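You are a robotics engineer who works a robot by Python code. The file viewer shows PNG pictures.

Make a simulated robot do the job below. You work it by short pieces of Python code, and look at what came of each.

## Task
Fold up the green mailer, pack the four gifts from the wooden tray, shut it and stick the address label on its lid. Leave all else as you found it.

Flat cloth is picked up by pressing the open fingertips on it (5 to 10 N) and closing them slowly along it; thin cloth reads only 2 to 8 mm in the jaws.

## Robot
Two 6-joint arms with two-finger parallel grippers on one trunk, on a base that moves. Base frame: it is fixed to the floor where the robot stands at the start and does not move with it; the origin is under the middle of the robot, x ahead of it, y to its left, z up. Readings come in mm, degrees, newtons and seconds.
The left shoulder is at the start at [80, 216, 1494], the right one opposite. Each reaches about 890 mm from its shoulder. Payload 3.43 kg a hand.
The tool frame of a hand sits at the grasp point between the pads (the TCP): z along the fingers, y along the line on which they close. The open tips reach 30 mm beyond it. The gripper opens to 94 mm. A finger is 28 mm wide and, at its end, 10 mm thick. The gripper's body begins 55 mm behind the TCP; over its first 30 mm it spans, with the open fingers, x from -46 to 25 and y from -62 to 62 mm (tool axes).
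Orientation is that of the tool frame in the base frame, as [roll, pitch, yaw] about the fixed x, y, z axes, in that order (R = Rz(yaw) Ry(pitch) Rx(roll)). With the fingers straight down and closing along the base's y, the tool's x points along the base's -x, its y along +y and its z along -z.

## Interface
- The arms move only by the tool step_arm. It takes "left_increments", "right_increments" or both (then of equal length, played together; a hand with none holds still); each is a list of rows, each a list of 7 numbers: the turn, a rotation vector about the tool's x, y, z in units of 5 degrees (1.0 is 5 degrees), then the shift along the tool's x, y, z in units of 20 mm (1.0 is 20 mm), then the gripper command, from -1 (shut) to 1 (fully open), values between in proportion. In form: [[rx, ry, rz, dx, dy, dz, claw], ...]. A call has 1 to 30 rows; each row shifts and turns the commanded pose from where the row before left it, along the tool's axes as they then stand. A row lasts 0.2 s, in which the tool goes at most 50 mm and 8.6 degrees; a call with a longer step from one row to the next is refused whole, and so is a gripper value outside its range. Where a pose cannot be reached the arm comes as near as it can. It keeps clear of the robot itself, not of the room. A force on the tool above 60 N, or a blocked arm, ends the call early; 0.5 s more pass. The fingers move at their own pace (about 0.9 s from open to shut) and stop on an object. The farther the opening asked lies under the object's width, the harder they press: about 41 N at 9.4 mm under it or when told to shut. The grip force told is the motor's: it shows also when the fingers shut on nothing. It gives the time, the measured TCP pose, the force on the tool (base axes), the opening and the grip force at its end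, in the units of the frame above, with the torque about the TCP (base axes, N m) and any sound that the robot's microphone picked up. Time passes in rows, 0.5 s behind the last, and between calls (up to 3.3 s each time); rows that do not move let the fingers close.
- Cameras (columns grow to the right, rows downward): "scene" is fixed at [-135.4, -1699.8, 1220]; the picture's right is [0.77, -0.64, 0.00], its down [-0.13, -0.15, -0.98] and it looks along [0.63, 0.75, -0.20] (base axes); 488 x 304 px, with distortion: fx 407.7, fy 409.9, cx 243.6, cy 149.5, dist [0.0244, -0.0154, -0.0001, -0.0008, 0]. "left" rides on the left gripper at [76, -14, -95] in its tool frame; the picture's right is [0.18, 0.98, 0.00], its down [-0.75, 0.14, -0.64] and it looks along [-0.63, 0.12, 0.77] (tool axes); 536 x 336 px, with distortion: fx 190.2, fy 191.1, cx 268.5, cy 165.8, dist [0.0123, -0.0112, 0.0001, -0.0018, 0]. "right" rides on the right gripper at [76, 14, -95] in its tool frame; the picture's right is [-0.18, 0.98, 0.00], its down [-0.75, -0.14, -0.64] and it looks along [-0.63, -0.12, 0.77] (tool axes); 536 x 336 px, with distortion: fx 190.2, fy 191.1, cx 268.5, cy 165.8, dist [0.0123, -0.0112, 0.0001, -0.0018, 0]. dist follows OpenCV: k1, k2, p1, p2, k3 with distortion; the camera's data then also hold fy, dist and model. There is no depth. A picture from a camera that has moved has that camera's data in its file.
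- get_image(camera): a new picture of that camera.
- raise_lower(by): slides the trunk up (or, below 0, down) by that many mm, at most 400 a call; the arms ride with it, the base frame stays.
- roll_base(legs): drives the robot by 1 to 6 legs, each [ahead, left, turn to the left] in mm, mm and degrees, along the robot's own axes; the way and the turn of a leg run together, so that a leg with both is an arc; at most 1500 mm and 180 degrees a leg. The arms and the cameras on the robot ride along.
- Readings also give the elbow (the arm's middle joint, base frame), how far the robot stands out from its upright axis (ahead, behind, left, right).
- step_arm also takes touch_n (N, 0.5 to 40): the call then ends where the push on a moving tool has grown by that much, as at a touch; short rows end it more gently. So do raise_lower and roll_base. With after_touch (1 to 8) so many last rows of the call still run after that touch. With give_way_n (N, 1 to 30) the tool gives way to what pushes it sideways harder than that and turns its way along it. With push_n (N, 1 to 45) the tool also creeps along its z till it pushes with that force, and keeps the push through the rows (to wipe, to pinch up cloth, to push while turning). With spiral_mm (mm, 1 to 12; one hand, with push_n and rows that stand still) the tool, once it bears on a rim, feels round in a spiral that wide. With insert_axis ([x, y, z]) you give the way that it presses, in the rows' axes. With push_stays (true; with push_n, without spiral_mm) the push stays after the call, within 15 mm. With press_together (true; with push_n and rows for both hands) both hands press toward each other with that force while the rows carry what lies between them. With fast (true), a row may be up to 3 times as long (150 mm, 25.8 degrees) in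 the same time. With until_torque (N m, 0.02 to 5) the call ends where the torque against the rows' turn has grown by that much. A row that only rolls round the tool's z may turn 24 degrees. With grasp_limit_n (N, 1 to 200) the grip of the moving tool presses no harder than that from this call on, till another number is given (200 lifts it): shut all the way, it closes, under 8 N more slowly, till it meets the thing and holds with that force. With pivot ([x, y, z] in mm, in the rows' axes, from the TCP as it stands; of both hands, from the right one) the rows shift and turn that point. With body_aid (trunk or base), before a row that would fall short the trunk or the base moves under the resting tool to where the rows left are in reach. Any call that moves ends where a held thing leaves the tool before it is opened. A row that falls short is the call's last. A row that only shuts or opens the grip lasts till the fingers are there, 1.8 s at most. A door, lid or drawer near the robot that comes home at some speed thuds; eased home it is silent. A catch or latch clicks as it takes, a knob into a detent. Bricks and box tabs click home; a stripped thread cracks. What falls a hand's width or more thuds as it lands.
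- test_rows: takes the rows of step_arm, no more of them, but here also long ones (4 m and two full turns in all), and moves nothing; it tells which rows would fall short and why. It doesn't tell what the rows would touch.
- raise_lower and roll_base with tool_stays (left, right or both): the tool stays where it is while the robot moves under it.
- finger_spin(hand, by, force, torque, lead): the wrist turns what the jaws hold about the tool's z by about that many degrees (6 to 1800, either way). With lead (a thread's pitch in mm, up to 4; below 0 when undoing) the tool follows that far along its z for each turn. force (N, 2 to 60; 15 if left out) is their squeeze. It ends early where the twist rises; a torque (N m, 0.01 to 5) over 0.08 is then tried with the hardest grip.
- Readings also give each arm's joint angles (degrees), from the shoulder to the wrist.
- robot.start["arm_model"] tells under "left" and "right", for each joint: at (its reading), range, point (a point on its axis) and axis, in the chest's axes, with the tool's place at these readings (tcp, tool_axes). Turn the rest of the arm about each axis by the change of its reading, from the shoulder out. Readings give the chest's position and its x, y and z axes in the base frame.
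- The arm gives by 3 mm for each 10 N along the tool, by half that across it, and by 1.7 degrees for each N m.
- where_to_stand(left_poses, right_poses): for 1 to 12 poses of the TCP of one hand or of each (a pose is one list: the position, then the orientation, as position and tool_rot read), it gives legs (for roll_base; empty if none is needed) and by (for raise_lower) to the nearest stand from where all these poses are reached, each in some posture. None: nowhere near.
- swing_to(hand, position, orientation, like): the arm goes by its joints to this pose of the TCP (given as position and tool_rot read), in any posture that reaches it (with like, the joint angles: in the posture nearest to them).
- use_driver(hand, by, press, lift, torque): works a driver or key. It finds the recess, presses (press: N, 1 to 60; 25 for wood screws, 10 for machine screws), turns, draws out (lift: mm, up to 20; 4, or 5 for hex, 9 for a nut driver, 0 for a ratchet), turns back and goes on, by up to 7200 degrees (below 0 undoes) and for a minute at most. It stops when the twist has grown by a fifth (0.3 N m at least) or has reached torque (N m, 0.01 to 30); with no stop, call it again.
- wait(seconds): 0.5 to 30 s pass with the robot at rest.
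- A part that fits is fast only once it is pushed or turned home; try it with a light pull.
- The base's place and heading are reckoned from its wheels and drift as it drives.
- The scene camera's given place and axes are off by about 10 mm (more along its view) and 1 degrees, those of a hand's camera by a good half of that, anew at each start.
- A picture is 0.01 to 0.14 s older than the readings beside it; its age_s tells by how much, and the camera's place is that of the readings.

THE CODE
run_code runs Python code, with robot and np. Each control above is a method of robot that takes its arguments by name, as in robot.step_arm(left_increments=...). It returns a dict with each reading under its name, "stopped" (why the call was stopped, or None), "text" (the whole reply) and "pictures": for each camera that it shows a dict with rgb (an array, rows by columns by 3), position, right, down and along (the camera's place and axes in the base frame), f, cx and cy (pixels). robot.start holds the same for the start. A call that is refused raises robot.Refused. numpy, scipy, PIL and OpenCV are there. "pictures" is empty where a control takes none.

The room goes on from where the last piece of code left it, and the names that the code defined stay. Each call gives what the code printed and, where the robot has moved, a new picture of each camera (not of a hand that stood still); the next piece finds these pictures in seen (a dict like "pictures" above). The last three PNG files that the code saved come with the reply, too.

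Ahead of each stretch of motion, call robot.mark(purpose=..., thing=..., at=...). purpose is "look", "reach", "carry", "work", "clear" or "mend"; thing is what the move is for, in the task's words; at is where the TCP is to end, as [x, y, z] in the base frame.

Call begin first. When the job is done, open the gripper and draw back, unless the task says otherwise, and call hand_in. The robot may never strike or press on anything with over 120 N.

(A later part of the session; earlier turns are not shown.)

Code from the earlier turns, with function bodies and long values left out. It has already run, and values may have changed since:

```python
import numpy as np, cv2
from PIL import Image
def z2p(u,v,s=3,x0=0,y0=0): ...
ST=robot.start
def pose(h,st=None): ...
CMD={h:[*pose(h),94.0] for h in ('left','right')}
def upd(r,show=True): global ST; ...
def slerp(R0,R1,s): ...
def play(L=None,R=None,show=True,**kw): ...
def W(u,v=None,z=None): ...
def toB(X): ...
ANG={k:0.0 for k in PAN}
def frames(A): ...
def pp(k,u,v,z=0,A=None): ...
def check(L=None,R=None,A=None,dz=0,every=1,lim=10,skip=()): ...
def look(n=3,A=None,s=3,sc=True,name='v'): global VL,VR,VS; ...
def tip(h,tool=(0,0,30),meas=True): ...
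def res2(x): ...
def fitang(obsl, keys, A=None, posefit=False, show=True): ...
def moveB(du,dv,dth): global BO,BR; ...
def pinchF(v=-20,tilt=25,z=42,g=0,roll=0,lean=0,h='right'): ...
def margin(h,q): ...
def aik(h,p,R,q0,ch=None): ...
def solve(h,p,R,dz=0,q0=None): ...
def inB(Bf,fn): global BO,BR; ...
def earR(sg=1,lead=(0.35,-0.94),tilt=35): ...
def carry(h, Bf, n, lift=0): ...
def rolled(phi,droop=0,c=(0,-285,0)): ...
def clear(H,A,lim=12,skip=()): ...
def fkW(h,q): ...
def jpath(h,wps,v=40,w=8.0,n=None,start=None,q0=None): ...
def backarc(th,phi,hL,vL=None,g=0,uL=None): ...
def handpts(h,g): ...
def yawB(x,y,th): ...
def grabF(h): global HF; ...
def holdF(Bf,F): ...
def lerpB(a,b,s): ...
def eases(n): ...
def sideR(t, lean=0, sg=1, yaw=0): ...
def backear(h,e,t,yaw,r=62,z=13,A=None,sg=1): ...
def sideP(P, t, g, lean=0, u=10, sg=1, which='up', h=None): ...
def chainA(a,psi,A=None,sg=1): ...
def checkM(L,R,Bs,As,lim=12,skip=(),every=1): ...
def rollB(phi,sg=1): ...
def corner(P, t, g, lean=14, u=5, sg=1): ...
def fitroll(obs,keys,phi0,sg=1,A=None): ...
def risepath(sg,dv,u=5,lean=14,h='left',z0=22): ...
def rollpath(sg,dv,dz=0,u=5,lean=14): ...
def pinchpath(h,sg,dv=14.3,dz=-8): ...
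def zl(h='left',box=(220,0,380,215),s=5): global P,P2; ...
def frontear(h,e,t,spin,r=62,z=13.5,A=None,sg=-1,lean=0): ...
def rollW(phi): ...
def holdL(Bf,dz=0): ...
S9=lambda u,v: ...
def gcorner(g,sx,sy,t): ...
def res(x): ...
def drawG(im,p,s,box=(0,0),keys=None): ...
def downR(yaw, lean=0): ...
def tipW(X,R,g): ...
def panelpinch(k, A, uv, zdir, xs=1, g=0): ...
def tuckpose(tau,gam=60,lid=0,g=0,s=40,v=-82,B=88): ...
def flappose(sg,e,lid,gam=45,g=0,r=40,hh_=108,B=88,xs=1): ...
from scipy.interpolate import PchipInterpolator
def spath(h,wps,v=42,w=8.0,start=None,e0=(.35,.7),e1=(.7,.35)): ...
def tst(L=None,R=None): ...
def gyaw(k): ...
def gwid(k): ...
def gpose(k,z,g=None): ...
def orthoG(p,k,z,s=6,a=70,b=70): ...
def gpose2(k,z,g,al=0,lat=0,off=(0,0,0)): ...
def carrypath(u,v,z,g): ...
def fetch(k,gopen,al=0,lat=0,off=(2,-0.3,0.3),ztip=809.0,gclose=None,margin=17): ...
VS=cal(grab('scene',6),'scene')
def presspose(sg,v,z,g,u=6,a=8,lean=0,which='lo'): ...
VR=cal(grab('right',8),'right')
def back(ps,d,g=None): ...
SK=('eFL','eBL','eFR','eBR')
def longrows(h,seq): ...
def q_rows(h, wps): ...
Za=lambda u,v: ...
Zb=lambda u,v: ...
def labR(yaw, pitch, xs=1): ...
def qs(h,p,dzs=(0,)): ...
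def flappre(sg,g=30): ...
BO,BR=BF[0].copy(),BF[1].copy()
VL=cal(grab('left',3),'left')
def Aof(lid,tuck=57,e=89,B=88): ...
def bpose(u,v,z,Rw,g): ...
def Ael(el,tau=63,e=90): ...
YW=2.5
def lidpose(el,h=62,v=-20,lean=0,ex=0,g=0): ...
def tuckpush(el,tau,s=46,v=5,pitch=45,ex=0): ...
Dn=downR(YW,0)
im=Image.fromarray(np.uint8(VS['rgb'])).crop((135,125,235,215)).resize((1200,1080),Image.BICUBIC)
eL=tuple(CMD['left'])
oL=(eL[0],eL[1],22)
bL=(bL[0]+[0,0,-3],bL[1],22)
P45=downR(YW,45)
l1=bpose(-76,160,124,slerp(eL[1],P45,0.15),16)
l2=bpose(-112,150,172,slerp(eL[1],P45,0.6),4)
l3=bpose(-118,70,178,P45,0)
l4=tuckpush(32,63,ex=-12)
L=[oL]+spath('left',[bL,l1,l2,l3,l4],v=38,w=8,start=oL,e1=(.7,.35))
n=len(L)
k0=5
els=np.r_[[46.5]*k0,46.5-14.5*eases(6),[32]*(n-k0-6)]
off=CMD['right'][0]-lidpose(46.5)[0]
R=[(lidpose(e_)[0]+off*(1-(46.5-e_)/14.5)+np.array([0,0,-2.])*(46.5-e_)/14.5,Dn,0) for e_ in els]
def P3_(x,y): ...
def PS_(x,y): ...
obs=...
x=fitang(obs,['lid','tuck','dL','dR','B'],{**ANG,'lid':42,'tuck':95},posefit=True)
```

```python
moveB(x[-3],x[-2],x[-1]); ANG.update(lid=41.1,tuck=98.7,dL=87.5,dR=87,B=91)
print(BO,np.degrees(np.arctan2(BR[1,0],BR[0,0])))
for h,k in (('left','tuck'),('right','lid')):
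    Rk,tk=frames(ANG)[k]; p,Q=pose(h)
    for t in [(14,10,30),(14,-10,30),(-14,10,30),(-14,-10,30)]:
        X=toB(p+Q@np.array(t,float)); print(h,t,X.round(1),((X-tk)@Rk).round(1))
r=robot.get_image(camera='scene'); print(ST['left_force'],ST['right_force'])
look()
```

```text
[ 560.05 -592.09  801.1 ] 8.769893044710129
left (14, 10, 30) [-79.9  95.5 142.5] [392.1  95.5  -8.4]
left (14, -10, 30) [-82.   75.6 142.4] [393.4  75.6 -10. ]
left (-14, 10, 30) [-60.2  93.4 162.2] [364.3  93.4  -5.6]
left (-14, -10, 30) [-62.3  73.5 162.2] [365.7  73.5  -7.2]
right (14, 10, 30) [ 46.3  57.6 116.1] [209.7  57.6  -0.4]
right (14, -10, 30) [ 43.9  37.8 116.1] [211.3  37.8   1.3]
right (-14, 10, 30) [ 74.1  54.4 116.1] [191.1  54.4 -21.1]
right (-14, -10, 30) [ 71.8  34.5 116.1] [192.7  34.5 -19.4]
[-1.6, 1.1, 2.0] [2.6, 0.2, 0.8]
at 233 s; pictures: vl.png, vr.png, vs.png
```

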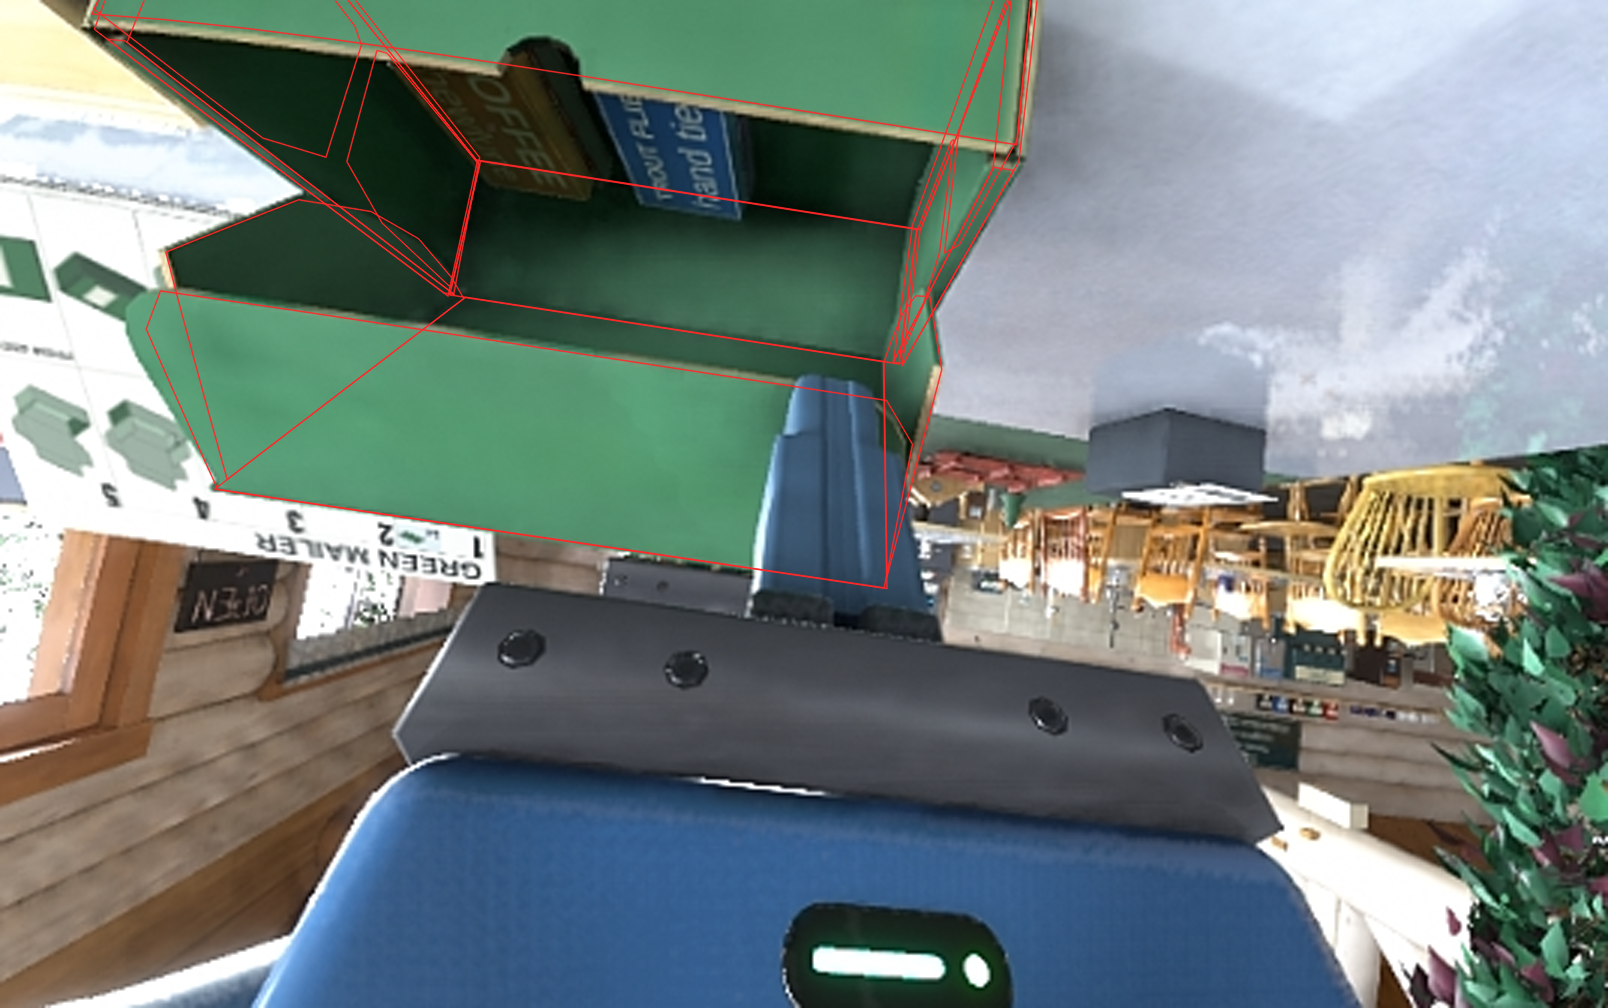

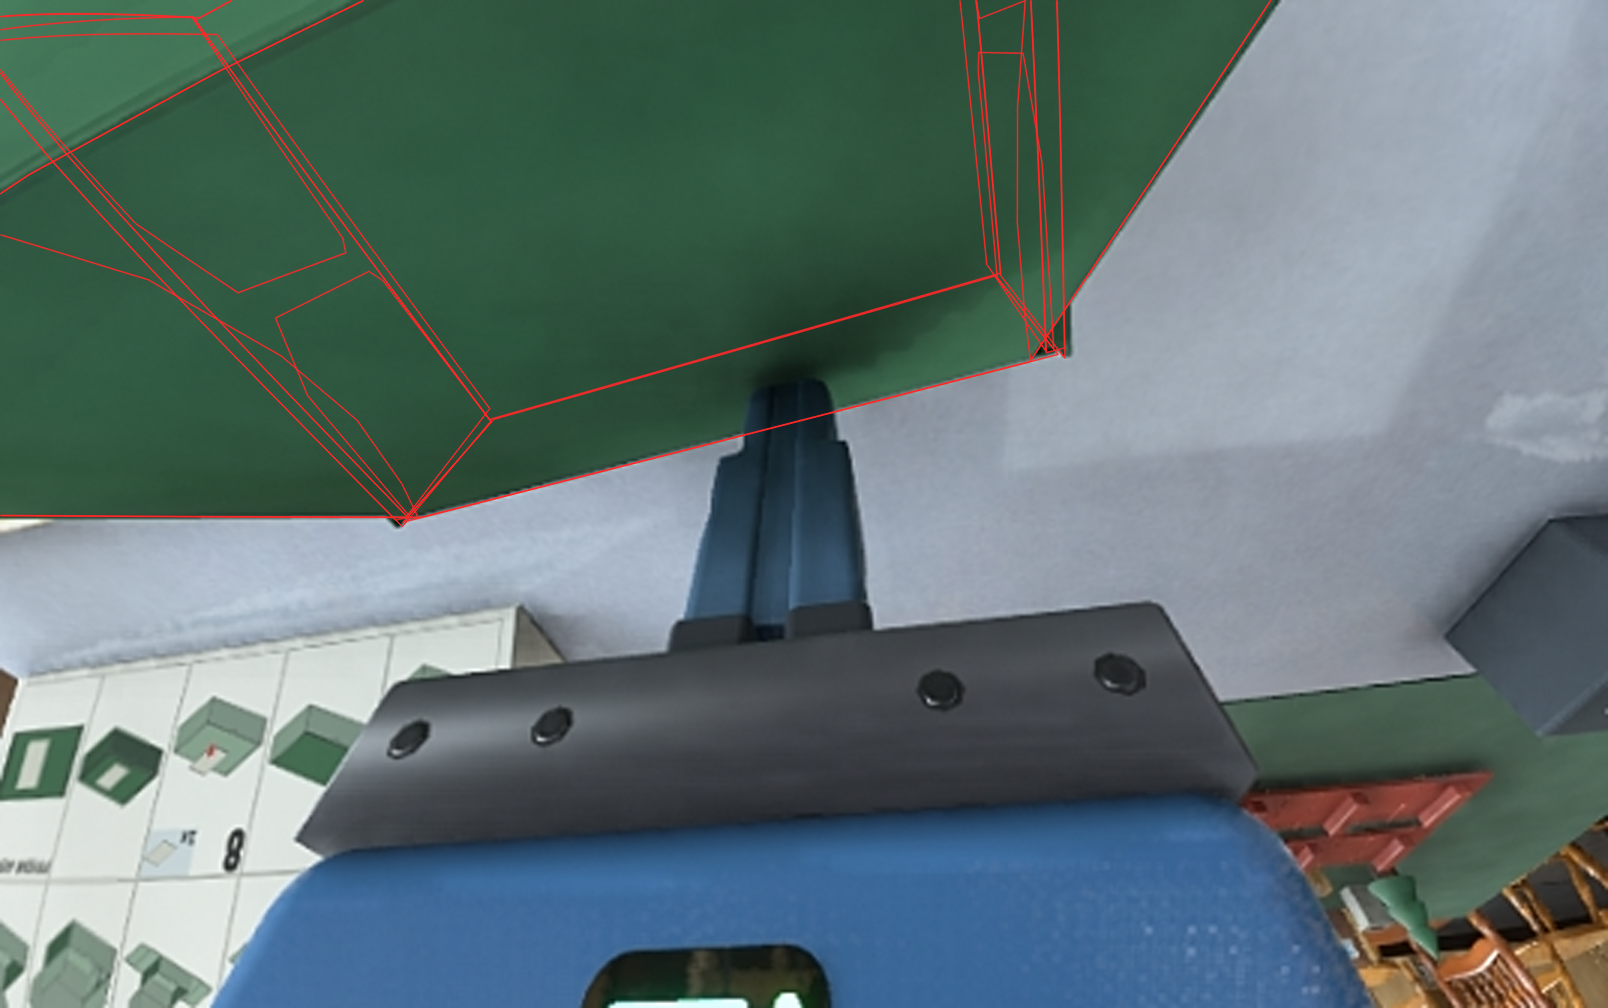

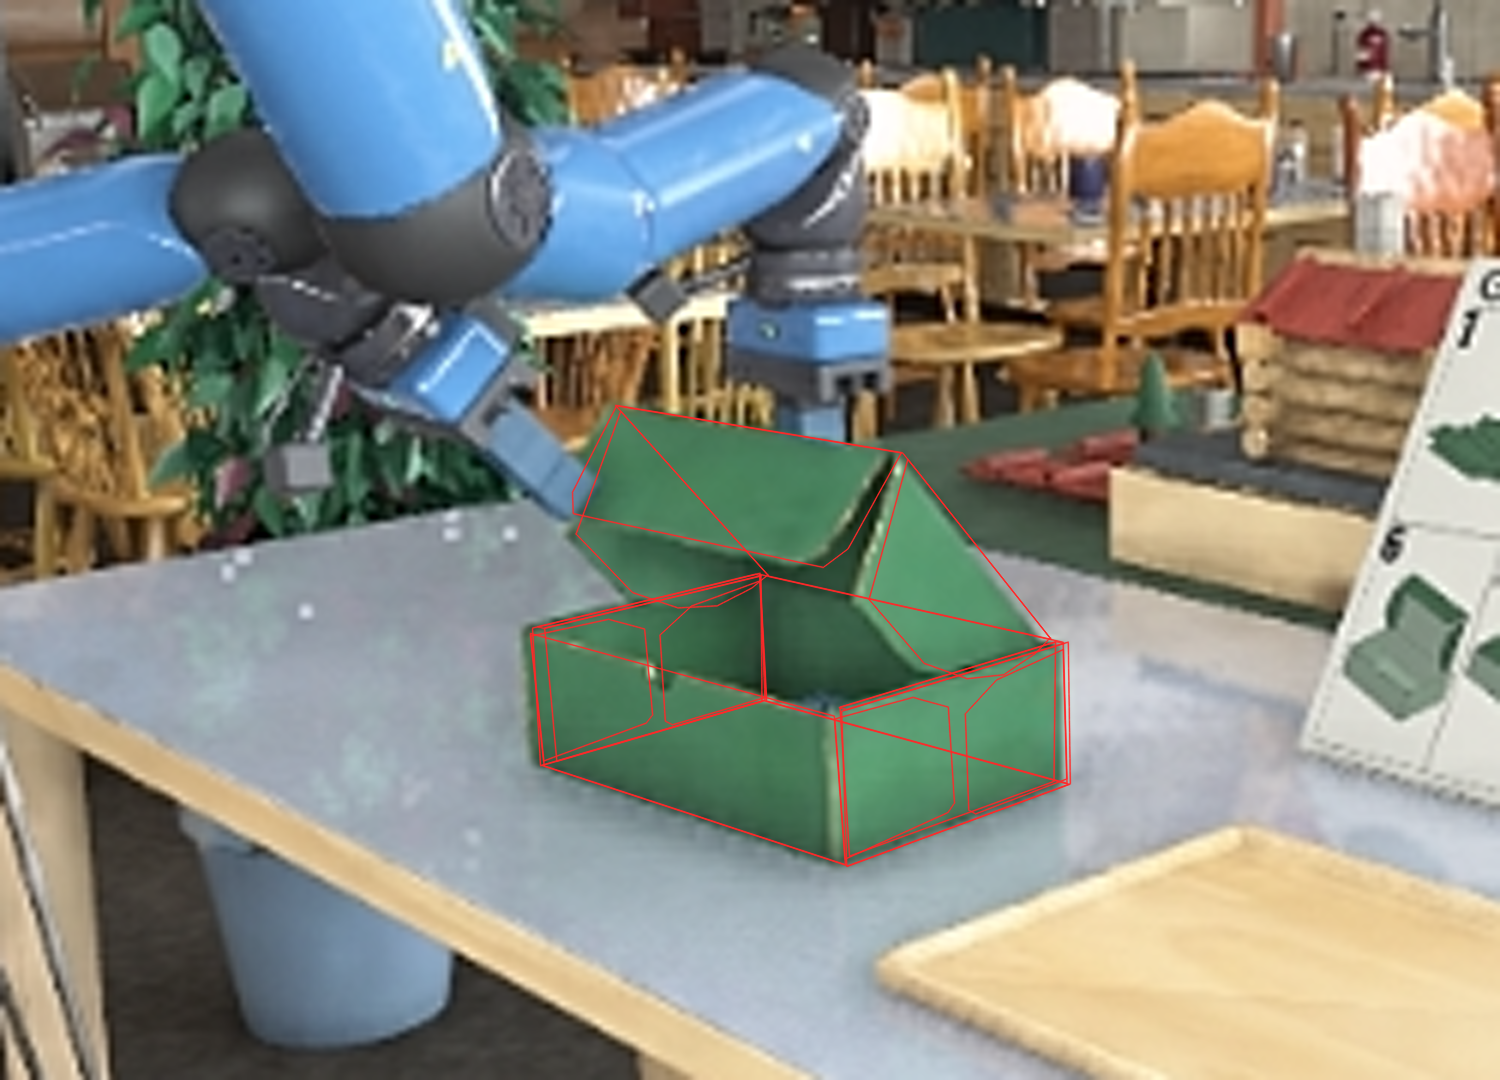

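```python
r=upd(robot.wait(seconds=0.6))
print(r['text'])
for h in ('left','right'): print(h,(np.array(r[h+'_force'])@BR).round(2),(np.array(r[h+'_wrist_torque'])@BR).round(3))
```

```text
t 233.8 stopped: None |  | chest z 1446.4
  left [455.7, -520.5, 974.6] [179.9, 44.8, -177.4] F [-1.9, 1.7, 1.0] T [0.0, -0.03, 0.06] open 0.0 31.8 q [-49.5, -16.4, 0.0, 118.9, -34.0, -72.8, 50.5]
  right [611.2, -537.7, 947.2] [-180.0, 0.1, -177.9] F [1.3, 0.4, 1.2] T [-0.01, 0.0, -0.01] open 0.0 32.0 q [-24.8, 25.6, 0.0, 74.0, -0.1, -99.6, 25.8]
time_s: 233.8
left_position: [455.7, -520.5, 974.6]
left_tool_rot: [179.9, 44.8, -177.4]
left_force: [-1.9, 1.7, 1.0]
left_mean force: [-2.18, 1.69, 1.63]
left_wrist_torque: [0.0, -0.03, 0.06]
left_opening: 0.0
left_grasp_force: 31.8
left_joint angles: [-49.5, -16.4, 0.0, 118.9, -34.0, -72.8, 50.5]
left_elbow: [91.4, -296.5, 1090.0]
right_position: [611.2, -537.7, 947.2]
right_tool_rot: [-180.0, 0.1, -177.9]
right_force: [1.3, 0.4, 1.2]
right_mean force: [1.08, 0.23, 1.22]
right_wrist_torque: [-0.01, 0.0, -0.01]
right_opening: 0.0
right_grasp_force: 32.0
right_joint angles: [-24.8, 25.6, 0.0, 74.0, -0.1, -99.6, 25.8]
right_elbow: [329.1, -687.5, 1134.2]
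trunk travel left (down, up): [-778.0, 62.0]
robot x, y, heading: [71.6, -566.4, 3.0]
stands out: [593.0, 345.0, 344.0, 342.0]
chest position: [69.2, -565.7, 1446.4]
chest axes: [[0.9985, 0.0545, 0.0002], [-0.0545, 0.9985, -0.0003], [-0.0002, 0.0003, 1.0]]
left [-1.62  1.97  1.  ] [-0.01 -0.03  0.06]
right [1.35 0.2  1.2 ] [-0.01  0.   -0.01]
at 234 s; pictures: scene
```

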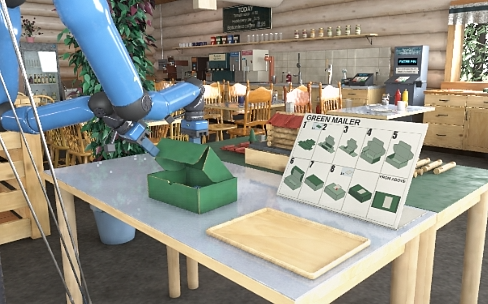

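```python
moveB(-2.5,0,0); ANG.update(Ael(47.6,95,87))
CT={'left':('tuck',np.array([-14.,0,30])),'right':('lid',np.array([14.,0,30]))}
def contact(h):
    k,t=CT[h]; Rk,tk=frames(ANG)[k]; return (tip(h,t)-tk)@Rk
cL,cR=contact('left'),contact('right'); print(cL,cR)
offs={h:pose(h)[0]-CMD[h][0] for h in CT}
def ride(h,c,A,Q,ex=0):
    k,t=CT[h]; Rk,tk=frames(A)[k]; X=W(Rk@(c+[0,0,ex])+tk); return (X-Q@t-offs[h],Q,0)
def closing(keys,n):
    K=np.array(keys,float); tt=np.r_[0,np.cumsum(np.abs(np.diff(K[:,0]))+.01)]; f=PchipInterpolator(tt/tt[-1],K); return [f(s_) for s_ in eases(n)]
# el, tau, pitch of the left hand, extra push of the right
KS=closing([(47.6,95,45,0),(34,100,53,1.5)],4)+closing([(34,100,53,1.5),(26,103,59,1.5),(21,103,62,1.5)],4)
L=[ride('left',cL,Ael(e_,t_),downR(YW,90-p_)) for e_,t_,p_,x_ in KS]; R=[ride('right',cR,Ael(e_,t_),Dn,x_) for e_,t_,p_,x_ in KS]
check(L,R,[Ael(e_,t_,87) for e_,t_,_,_ in KS],lim=15,skip=SK); print(tst(L,R))
```

```text
[362.91  83.37  -1.59] [208.93  47.57  -1.61]
0  l q[-49, -17, 118, -33, -73, 50] {'f+:tuck': 0.3, 'f-:tuck': 1.1} r q[-25, 25, 74, 0, -100, 25] {'f+:lid': 0.0, 'f-:lid': -0.8} hh 35.2
1  l q[-49, -16, 117, -31, -74, 50] {'f+:tuck': 0.2, 'f-:tuck': 1.1} r q[-25, 25, 75, 0, -99, 26] {'f+:lid': -0.4, 'f-:lid': -1.1} hh 38.1
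2  l q[-48, -16, 116, -28, -74, 49] {'f+:tuck': 0.2, 'f-:tuck': 1.2} r q[-25, 24, 75, 0, -99, 26] {'f+:lid': -0.8, 'f-:lid': -1.0} hh 42.4
3  l q[-48, -15, 115, -27, -75, 48] {'f+:tuck': 0.2, 'f-:tuck': 1.2} r q[-25, 24, 75, 0, -99, 26] {'f+:lid': -1.0, 'f-:lid': -1.0} hh 45.1
4  l q[-47, -15, 115, -26, -75, 47] {'f+:tuck': 0.2, 'f-:tuck': 1.2} r q[-25, 24, 75, 0, -99, 26] {'f+:lid': -1.0, 'f-:lid': -1.0} hh 43.9
5  l q[-45, -14, 113, -23, -76, 46] {'f+:tuck': 0.2, 'f-:tuck': 1.2} r q[-25, 24, 75, 0, -98, 26] {'f+:lid': -0.9, 'f-:lid': -1.1} hh 40.2
6  l q[-44, -13, 111, -20, -77, 44] {'f+:F': 10.8, 'f+:tuck': 0.1, 'f-:F': 11.3, 'f-:tuck': 1.2} r q[-25, 23, 75, 0, -98, 26] {'f+:lid': -0.9, 'f-:lid': -1.1} hh 36.3
7  l q[-44, -13, 110, -19, -77, 44] {'f+:F': 6.3, 'f+:tuck': 0.1, 'f-:F': 6.7, 'f-:tuck': 1.2} r q[-25, 23, 74, 0, -98, 26] {'f+:lid': -0.8, 'f-:lid': -1.1} hh 34.6
every row is in reach
True
at 234 s; pictures: scene
```

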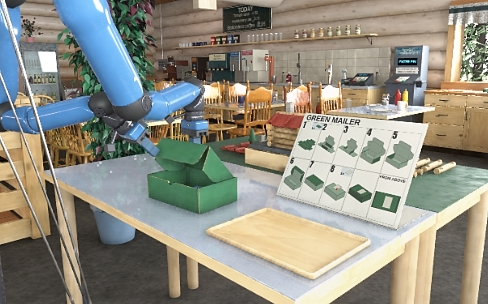

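```python
robot.mark(purpose='work',thing='lid of the mailer',at=R[3][0].round().tolist())
r=play(L[:4],R[:4],touch_n=14)
ANG.update(Ael(34,100,87))
print(contact('left'),contact('right'))
look()
```

```text
t 235.6 stopped: None | left joints allow a turn about the tool's z of: [220.0, -120.0] / right joints allow a turn about the tool's z of: [140.0, -190.0] | chest z 1446.4
  left [444.7, -522.5, 941.9] [-179.8, 36.7, -177.2] F [-3.1, -0.2, 1.6] T [0.05, 0.03, 0.02] open 0.0 31.7 q [-47.7, -15.2, 0.0, 115.4, -27.0, -75.0, 48.5]
  right [603.0, -539.1, 938.2] [-180.0, 0.3, -178.0] F [3.4, -0.5, 4.9] T [0.0, -0.06, 0.01] open 0.0 31.9 q [-25.2, 24.0, 0.0, 75.1, -0.2, -98.8, 26.2]
    left meas-cmd [ 0.1 -0.8 -0.1] 0.38
    right meas-cmd [1.1 0.4 0.4] 0.58
[363.39  83.22  -2.3 ] [208.91  47.45  -1.09]
at 236 s; pictures: scene, right, left, vl.png, vr.png, vs.png
```

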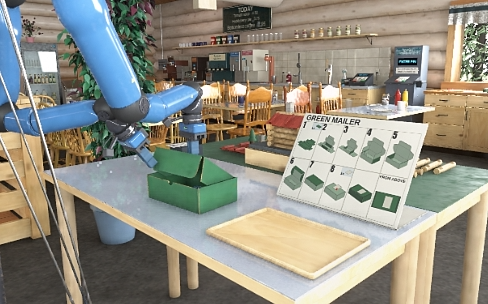

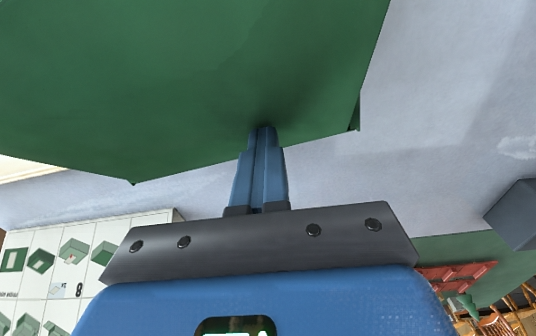

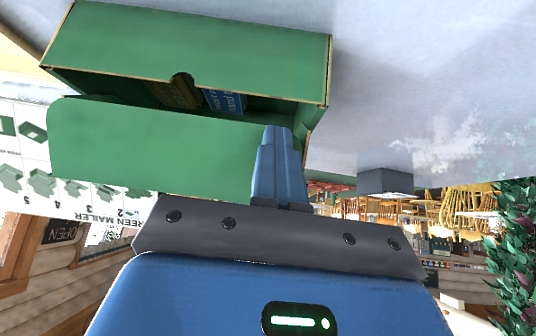

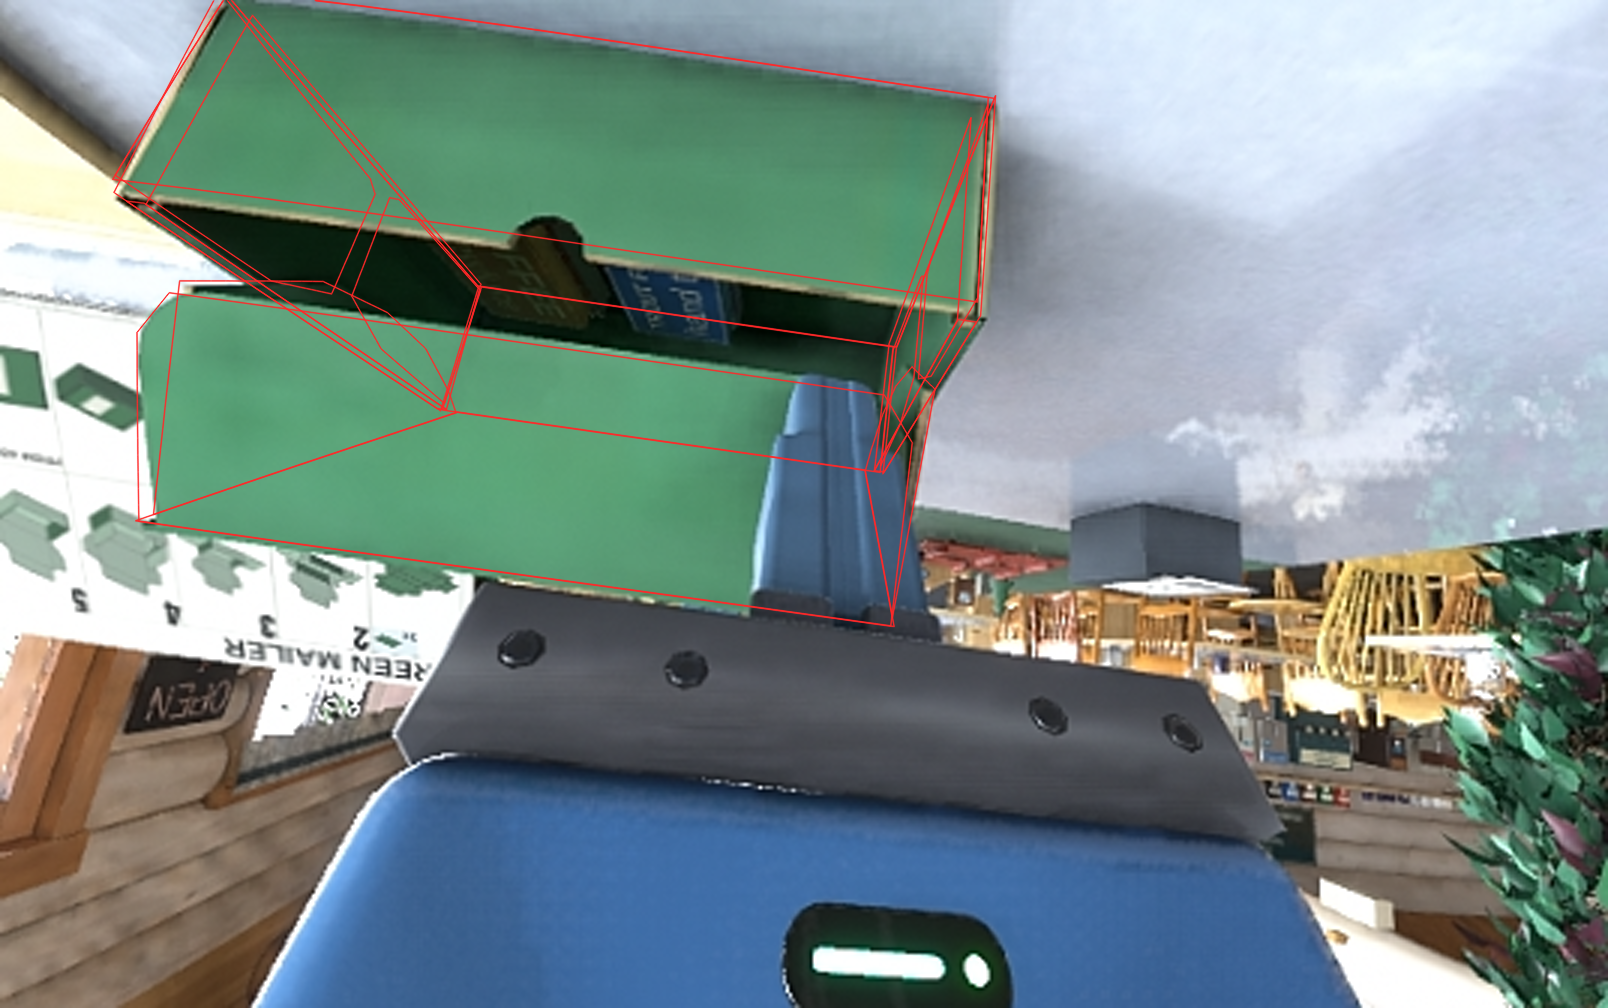

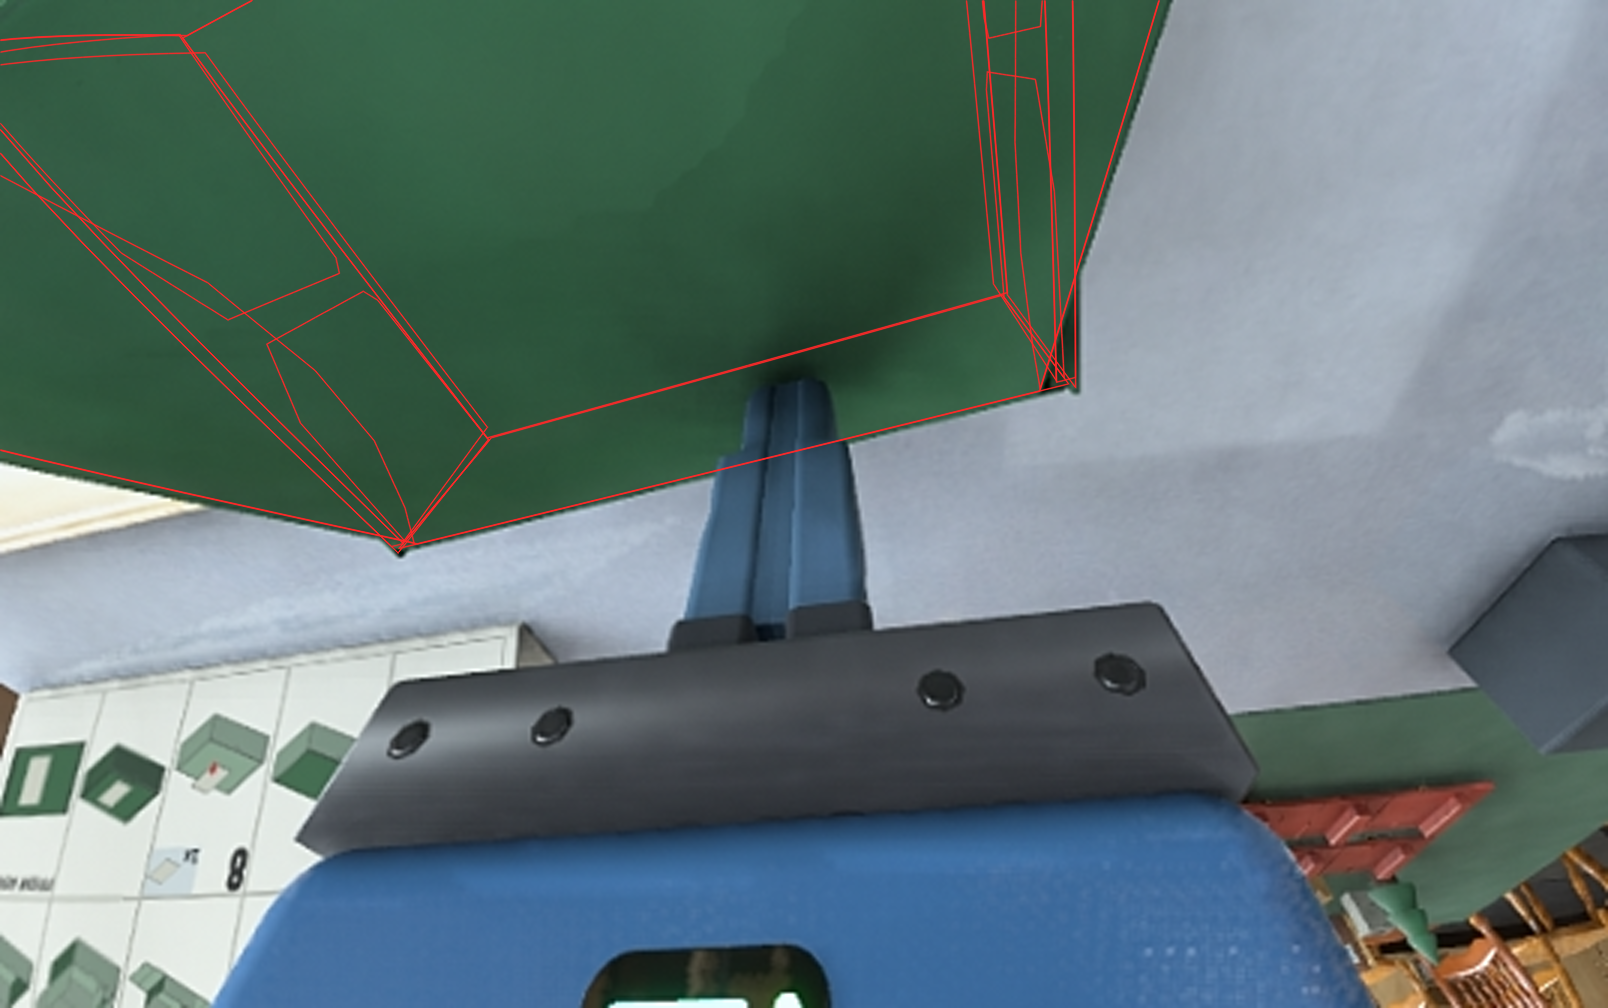

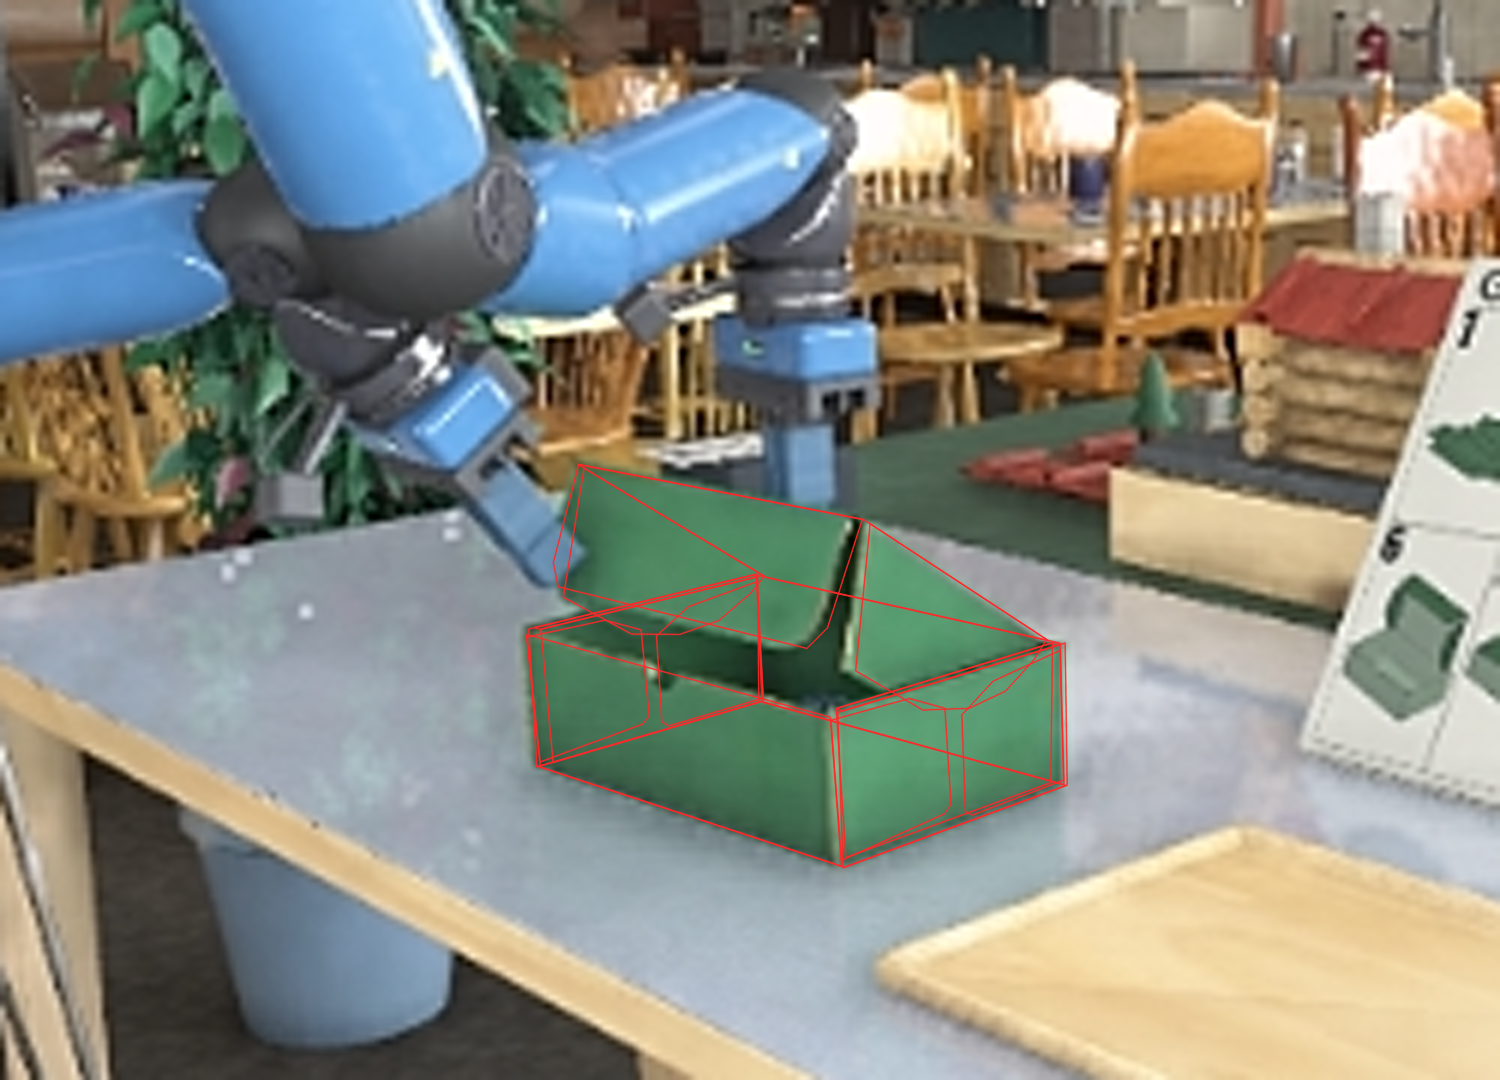

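```python
ANG['F']=89
KS=closing([(34,100,53,1.5),(27,106,59,1.5),(24,106.5,61,1.5),(21,105,63,1.5)],5)
L=[ride('left',cL,Ael(e_,t_),downR(YW,90-p_),0.6) for e_,t_,p_,x_ in KS]; R=[ride('right',cR,Ael(e_,t_),Dn,x_) for e_,t_,p_,x_ in KS]
for e_,t_,_,_ in KS: print(round(e_,1),round(t_,1),pp('tuck',384,0,A=Ael(e_,t_)).round(1))
check(L,R,[Ael(e_,t_,87) for e_,t_,_,_ in KS],lim=15,skip=SK)
if tst(L,R):
    robot.mark(purpose='work',thing='tuck flap of the lid',at=L[-1][0].round().tolist())
    r=play(L,R,touch_n=14)
    ANG.update(Ael(21,105,87))
    print(contact('left'),contact('right'))
    look()
```

```text
32.4 102.0 [-76.7   0.  100. ]
29.1 105.0 [-74.3   0.   90.2]
25.9 106.3 [-73.3   0.   81.1]
22.6 106.1 [-73.3   0.   72.5]
21.0 105.0 [-74.4   0.   68.3]
0  l q[-47, -15, 115, -26, -75, 47] {'f+:tuck': -0.4, 'f-:tuck': 0.6} r q[-25, 24, 75, 0, -99, 26] {'f+:lid': -1.0, 'f-:lid': -1.0} hh 43.7
1  l q[-45, -14, 113, -23, -76, 45] {'f+:tuck': -0.5, 'f-:tuck': 0.6} r q[-25, 24, 75, 0, -98, 26] {'f+:lid': -1.0, 'f-:lid': -1.1} hh 40.2
2  l q[-44, -13, 112, -21, -77, 44] {'f+:tuck': -0.5, 'f-:tuck': 0.6} r q[-25, 23, 75, 0, -98, 26] {'f+:lid': -0.9, 'f-:lid': -1.0} hh 37.0
3  l q[-43, -12, 111, -19, -78, 43] {'f+:F': 9.2, 'f+:tuck': -0.5, 'f-:F': 9.7, 'f-:tuck': 0.6} r q[-25, 23, 74, 0, -98, 26] {'f+:lid': -0.9, 'f-:lid': -1.1} hh 33.4
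4  l q[-43, -12, 110, -18, -78, 43] {'f+:F': 6.3, 'f+:tuck': -0.5, 'f-:F': 6.9, 'f-:tuck': 0.6} r q[-25, 23, 74, 0, -98, 26] {'f+:lid': -0.8, 'f-:lid': -1.1} hh 32.1
every row is in reach
t 237.4 stopped: None | left joints allow a turn about the tool's z of: [210.0, -130.0] / right joints allow a turn about the tool's z of: [140.0, -190.0] | chest z 1446.4
  left [447.0, -522.5, 909.6] [180.0, 26.7, -177.5] F [-2.5, -0.9, 0.4] T [-0.03, 0.02, -0.01] open 0.0 31.8 q [-42.8, -11.7, 0.0, 110.0, -18.0, -78.5, 42.7]
  right [597.9, -539.5, 929.1] [179.9, 0.2, -178.0] F [2.6, 0.8, 4.4] T [0.01, 0.0, 0.0] open 0.0 32.0 q [-25.3, 23.1, 0.0, 74.7, 0.0, -97.6, 26.3]
    left meas-cmd [ 1.3 -0.6 -1.4] 0.3
    right meas-cmd [1.2 0.8 1.2] 0.55
[364.25  83.17  -0.45] [208.95  47.89  -1.86]
at 237 s; pictures: scene, right, left, vl.png, vr.png, vs.png
```

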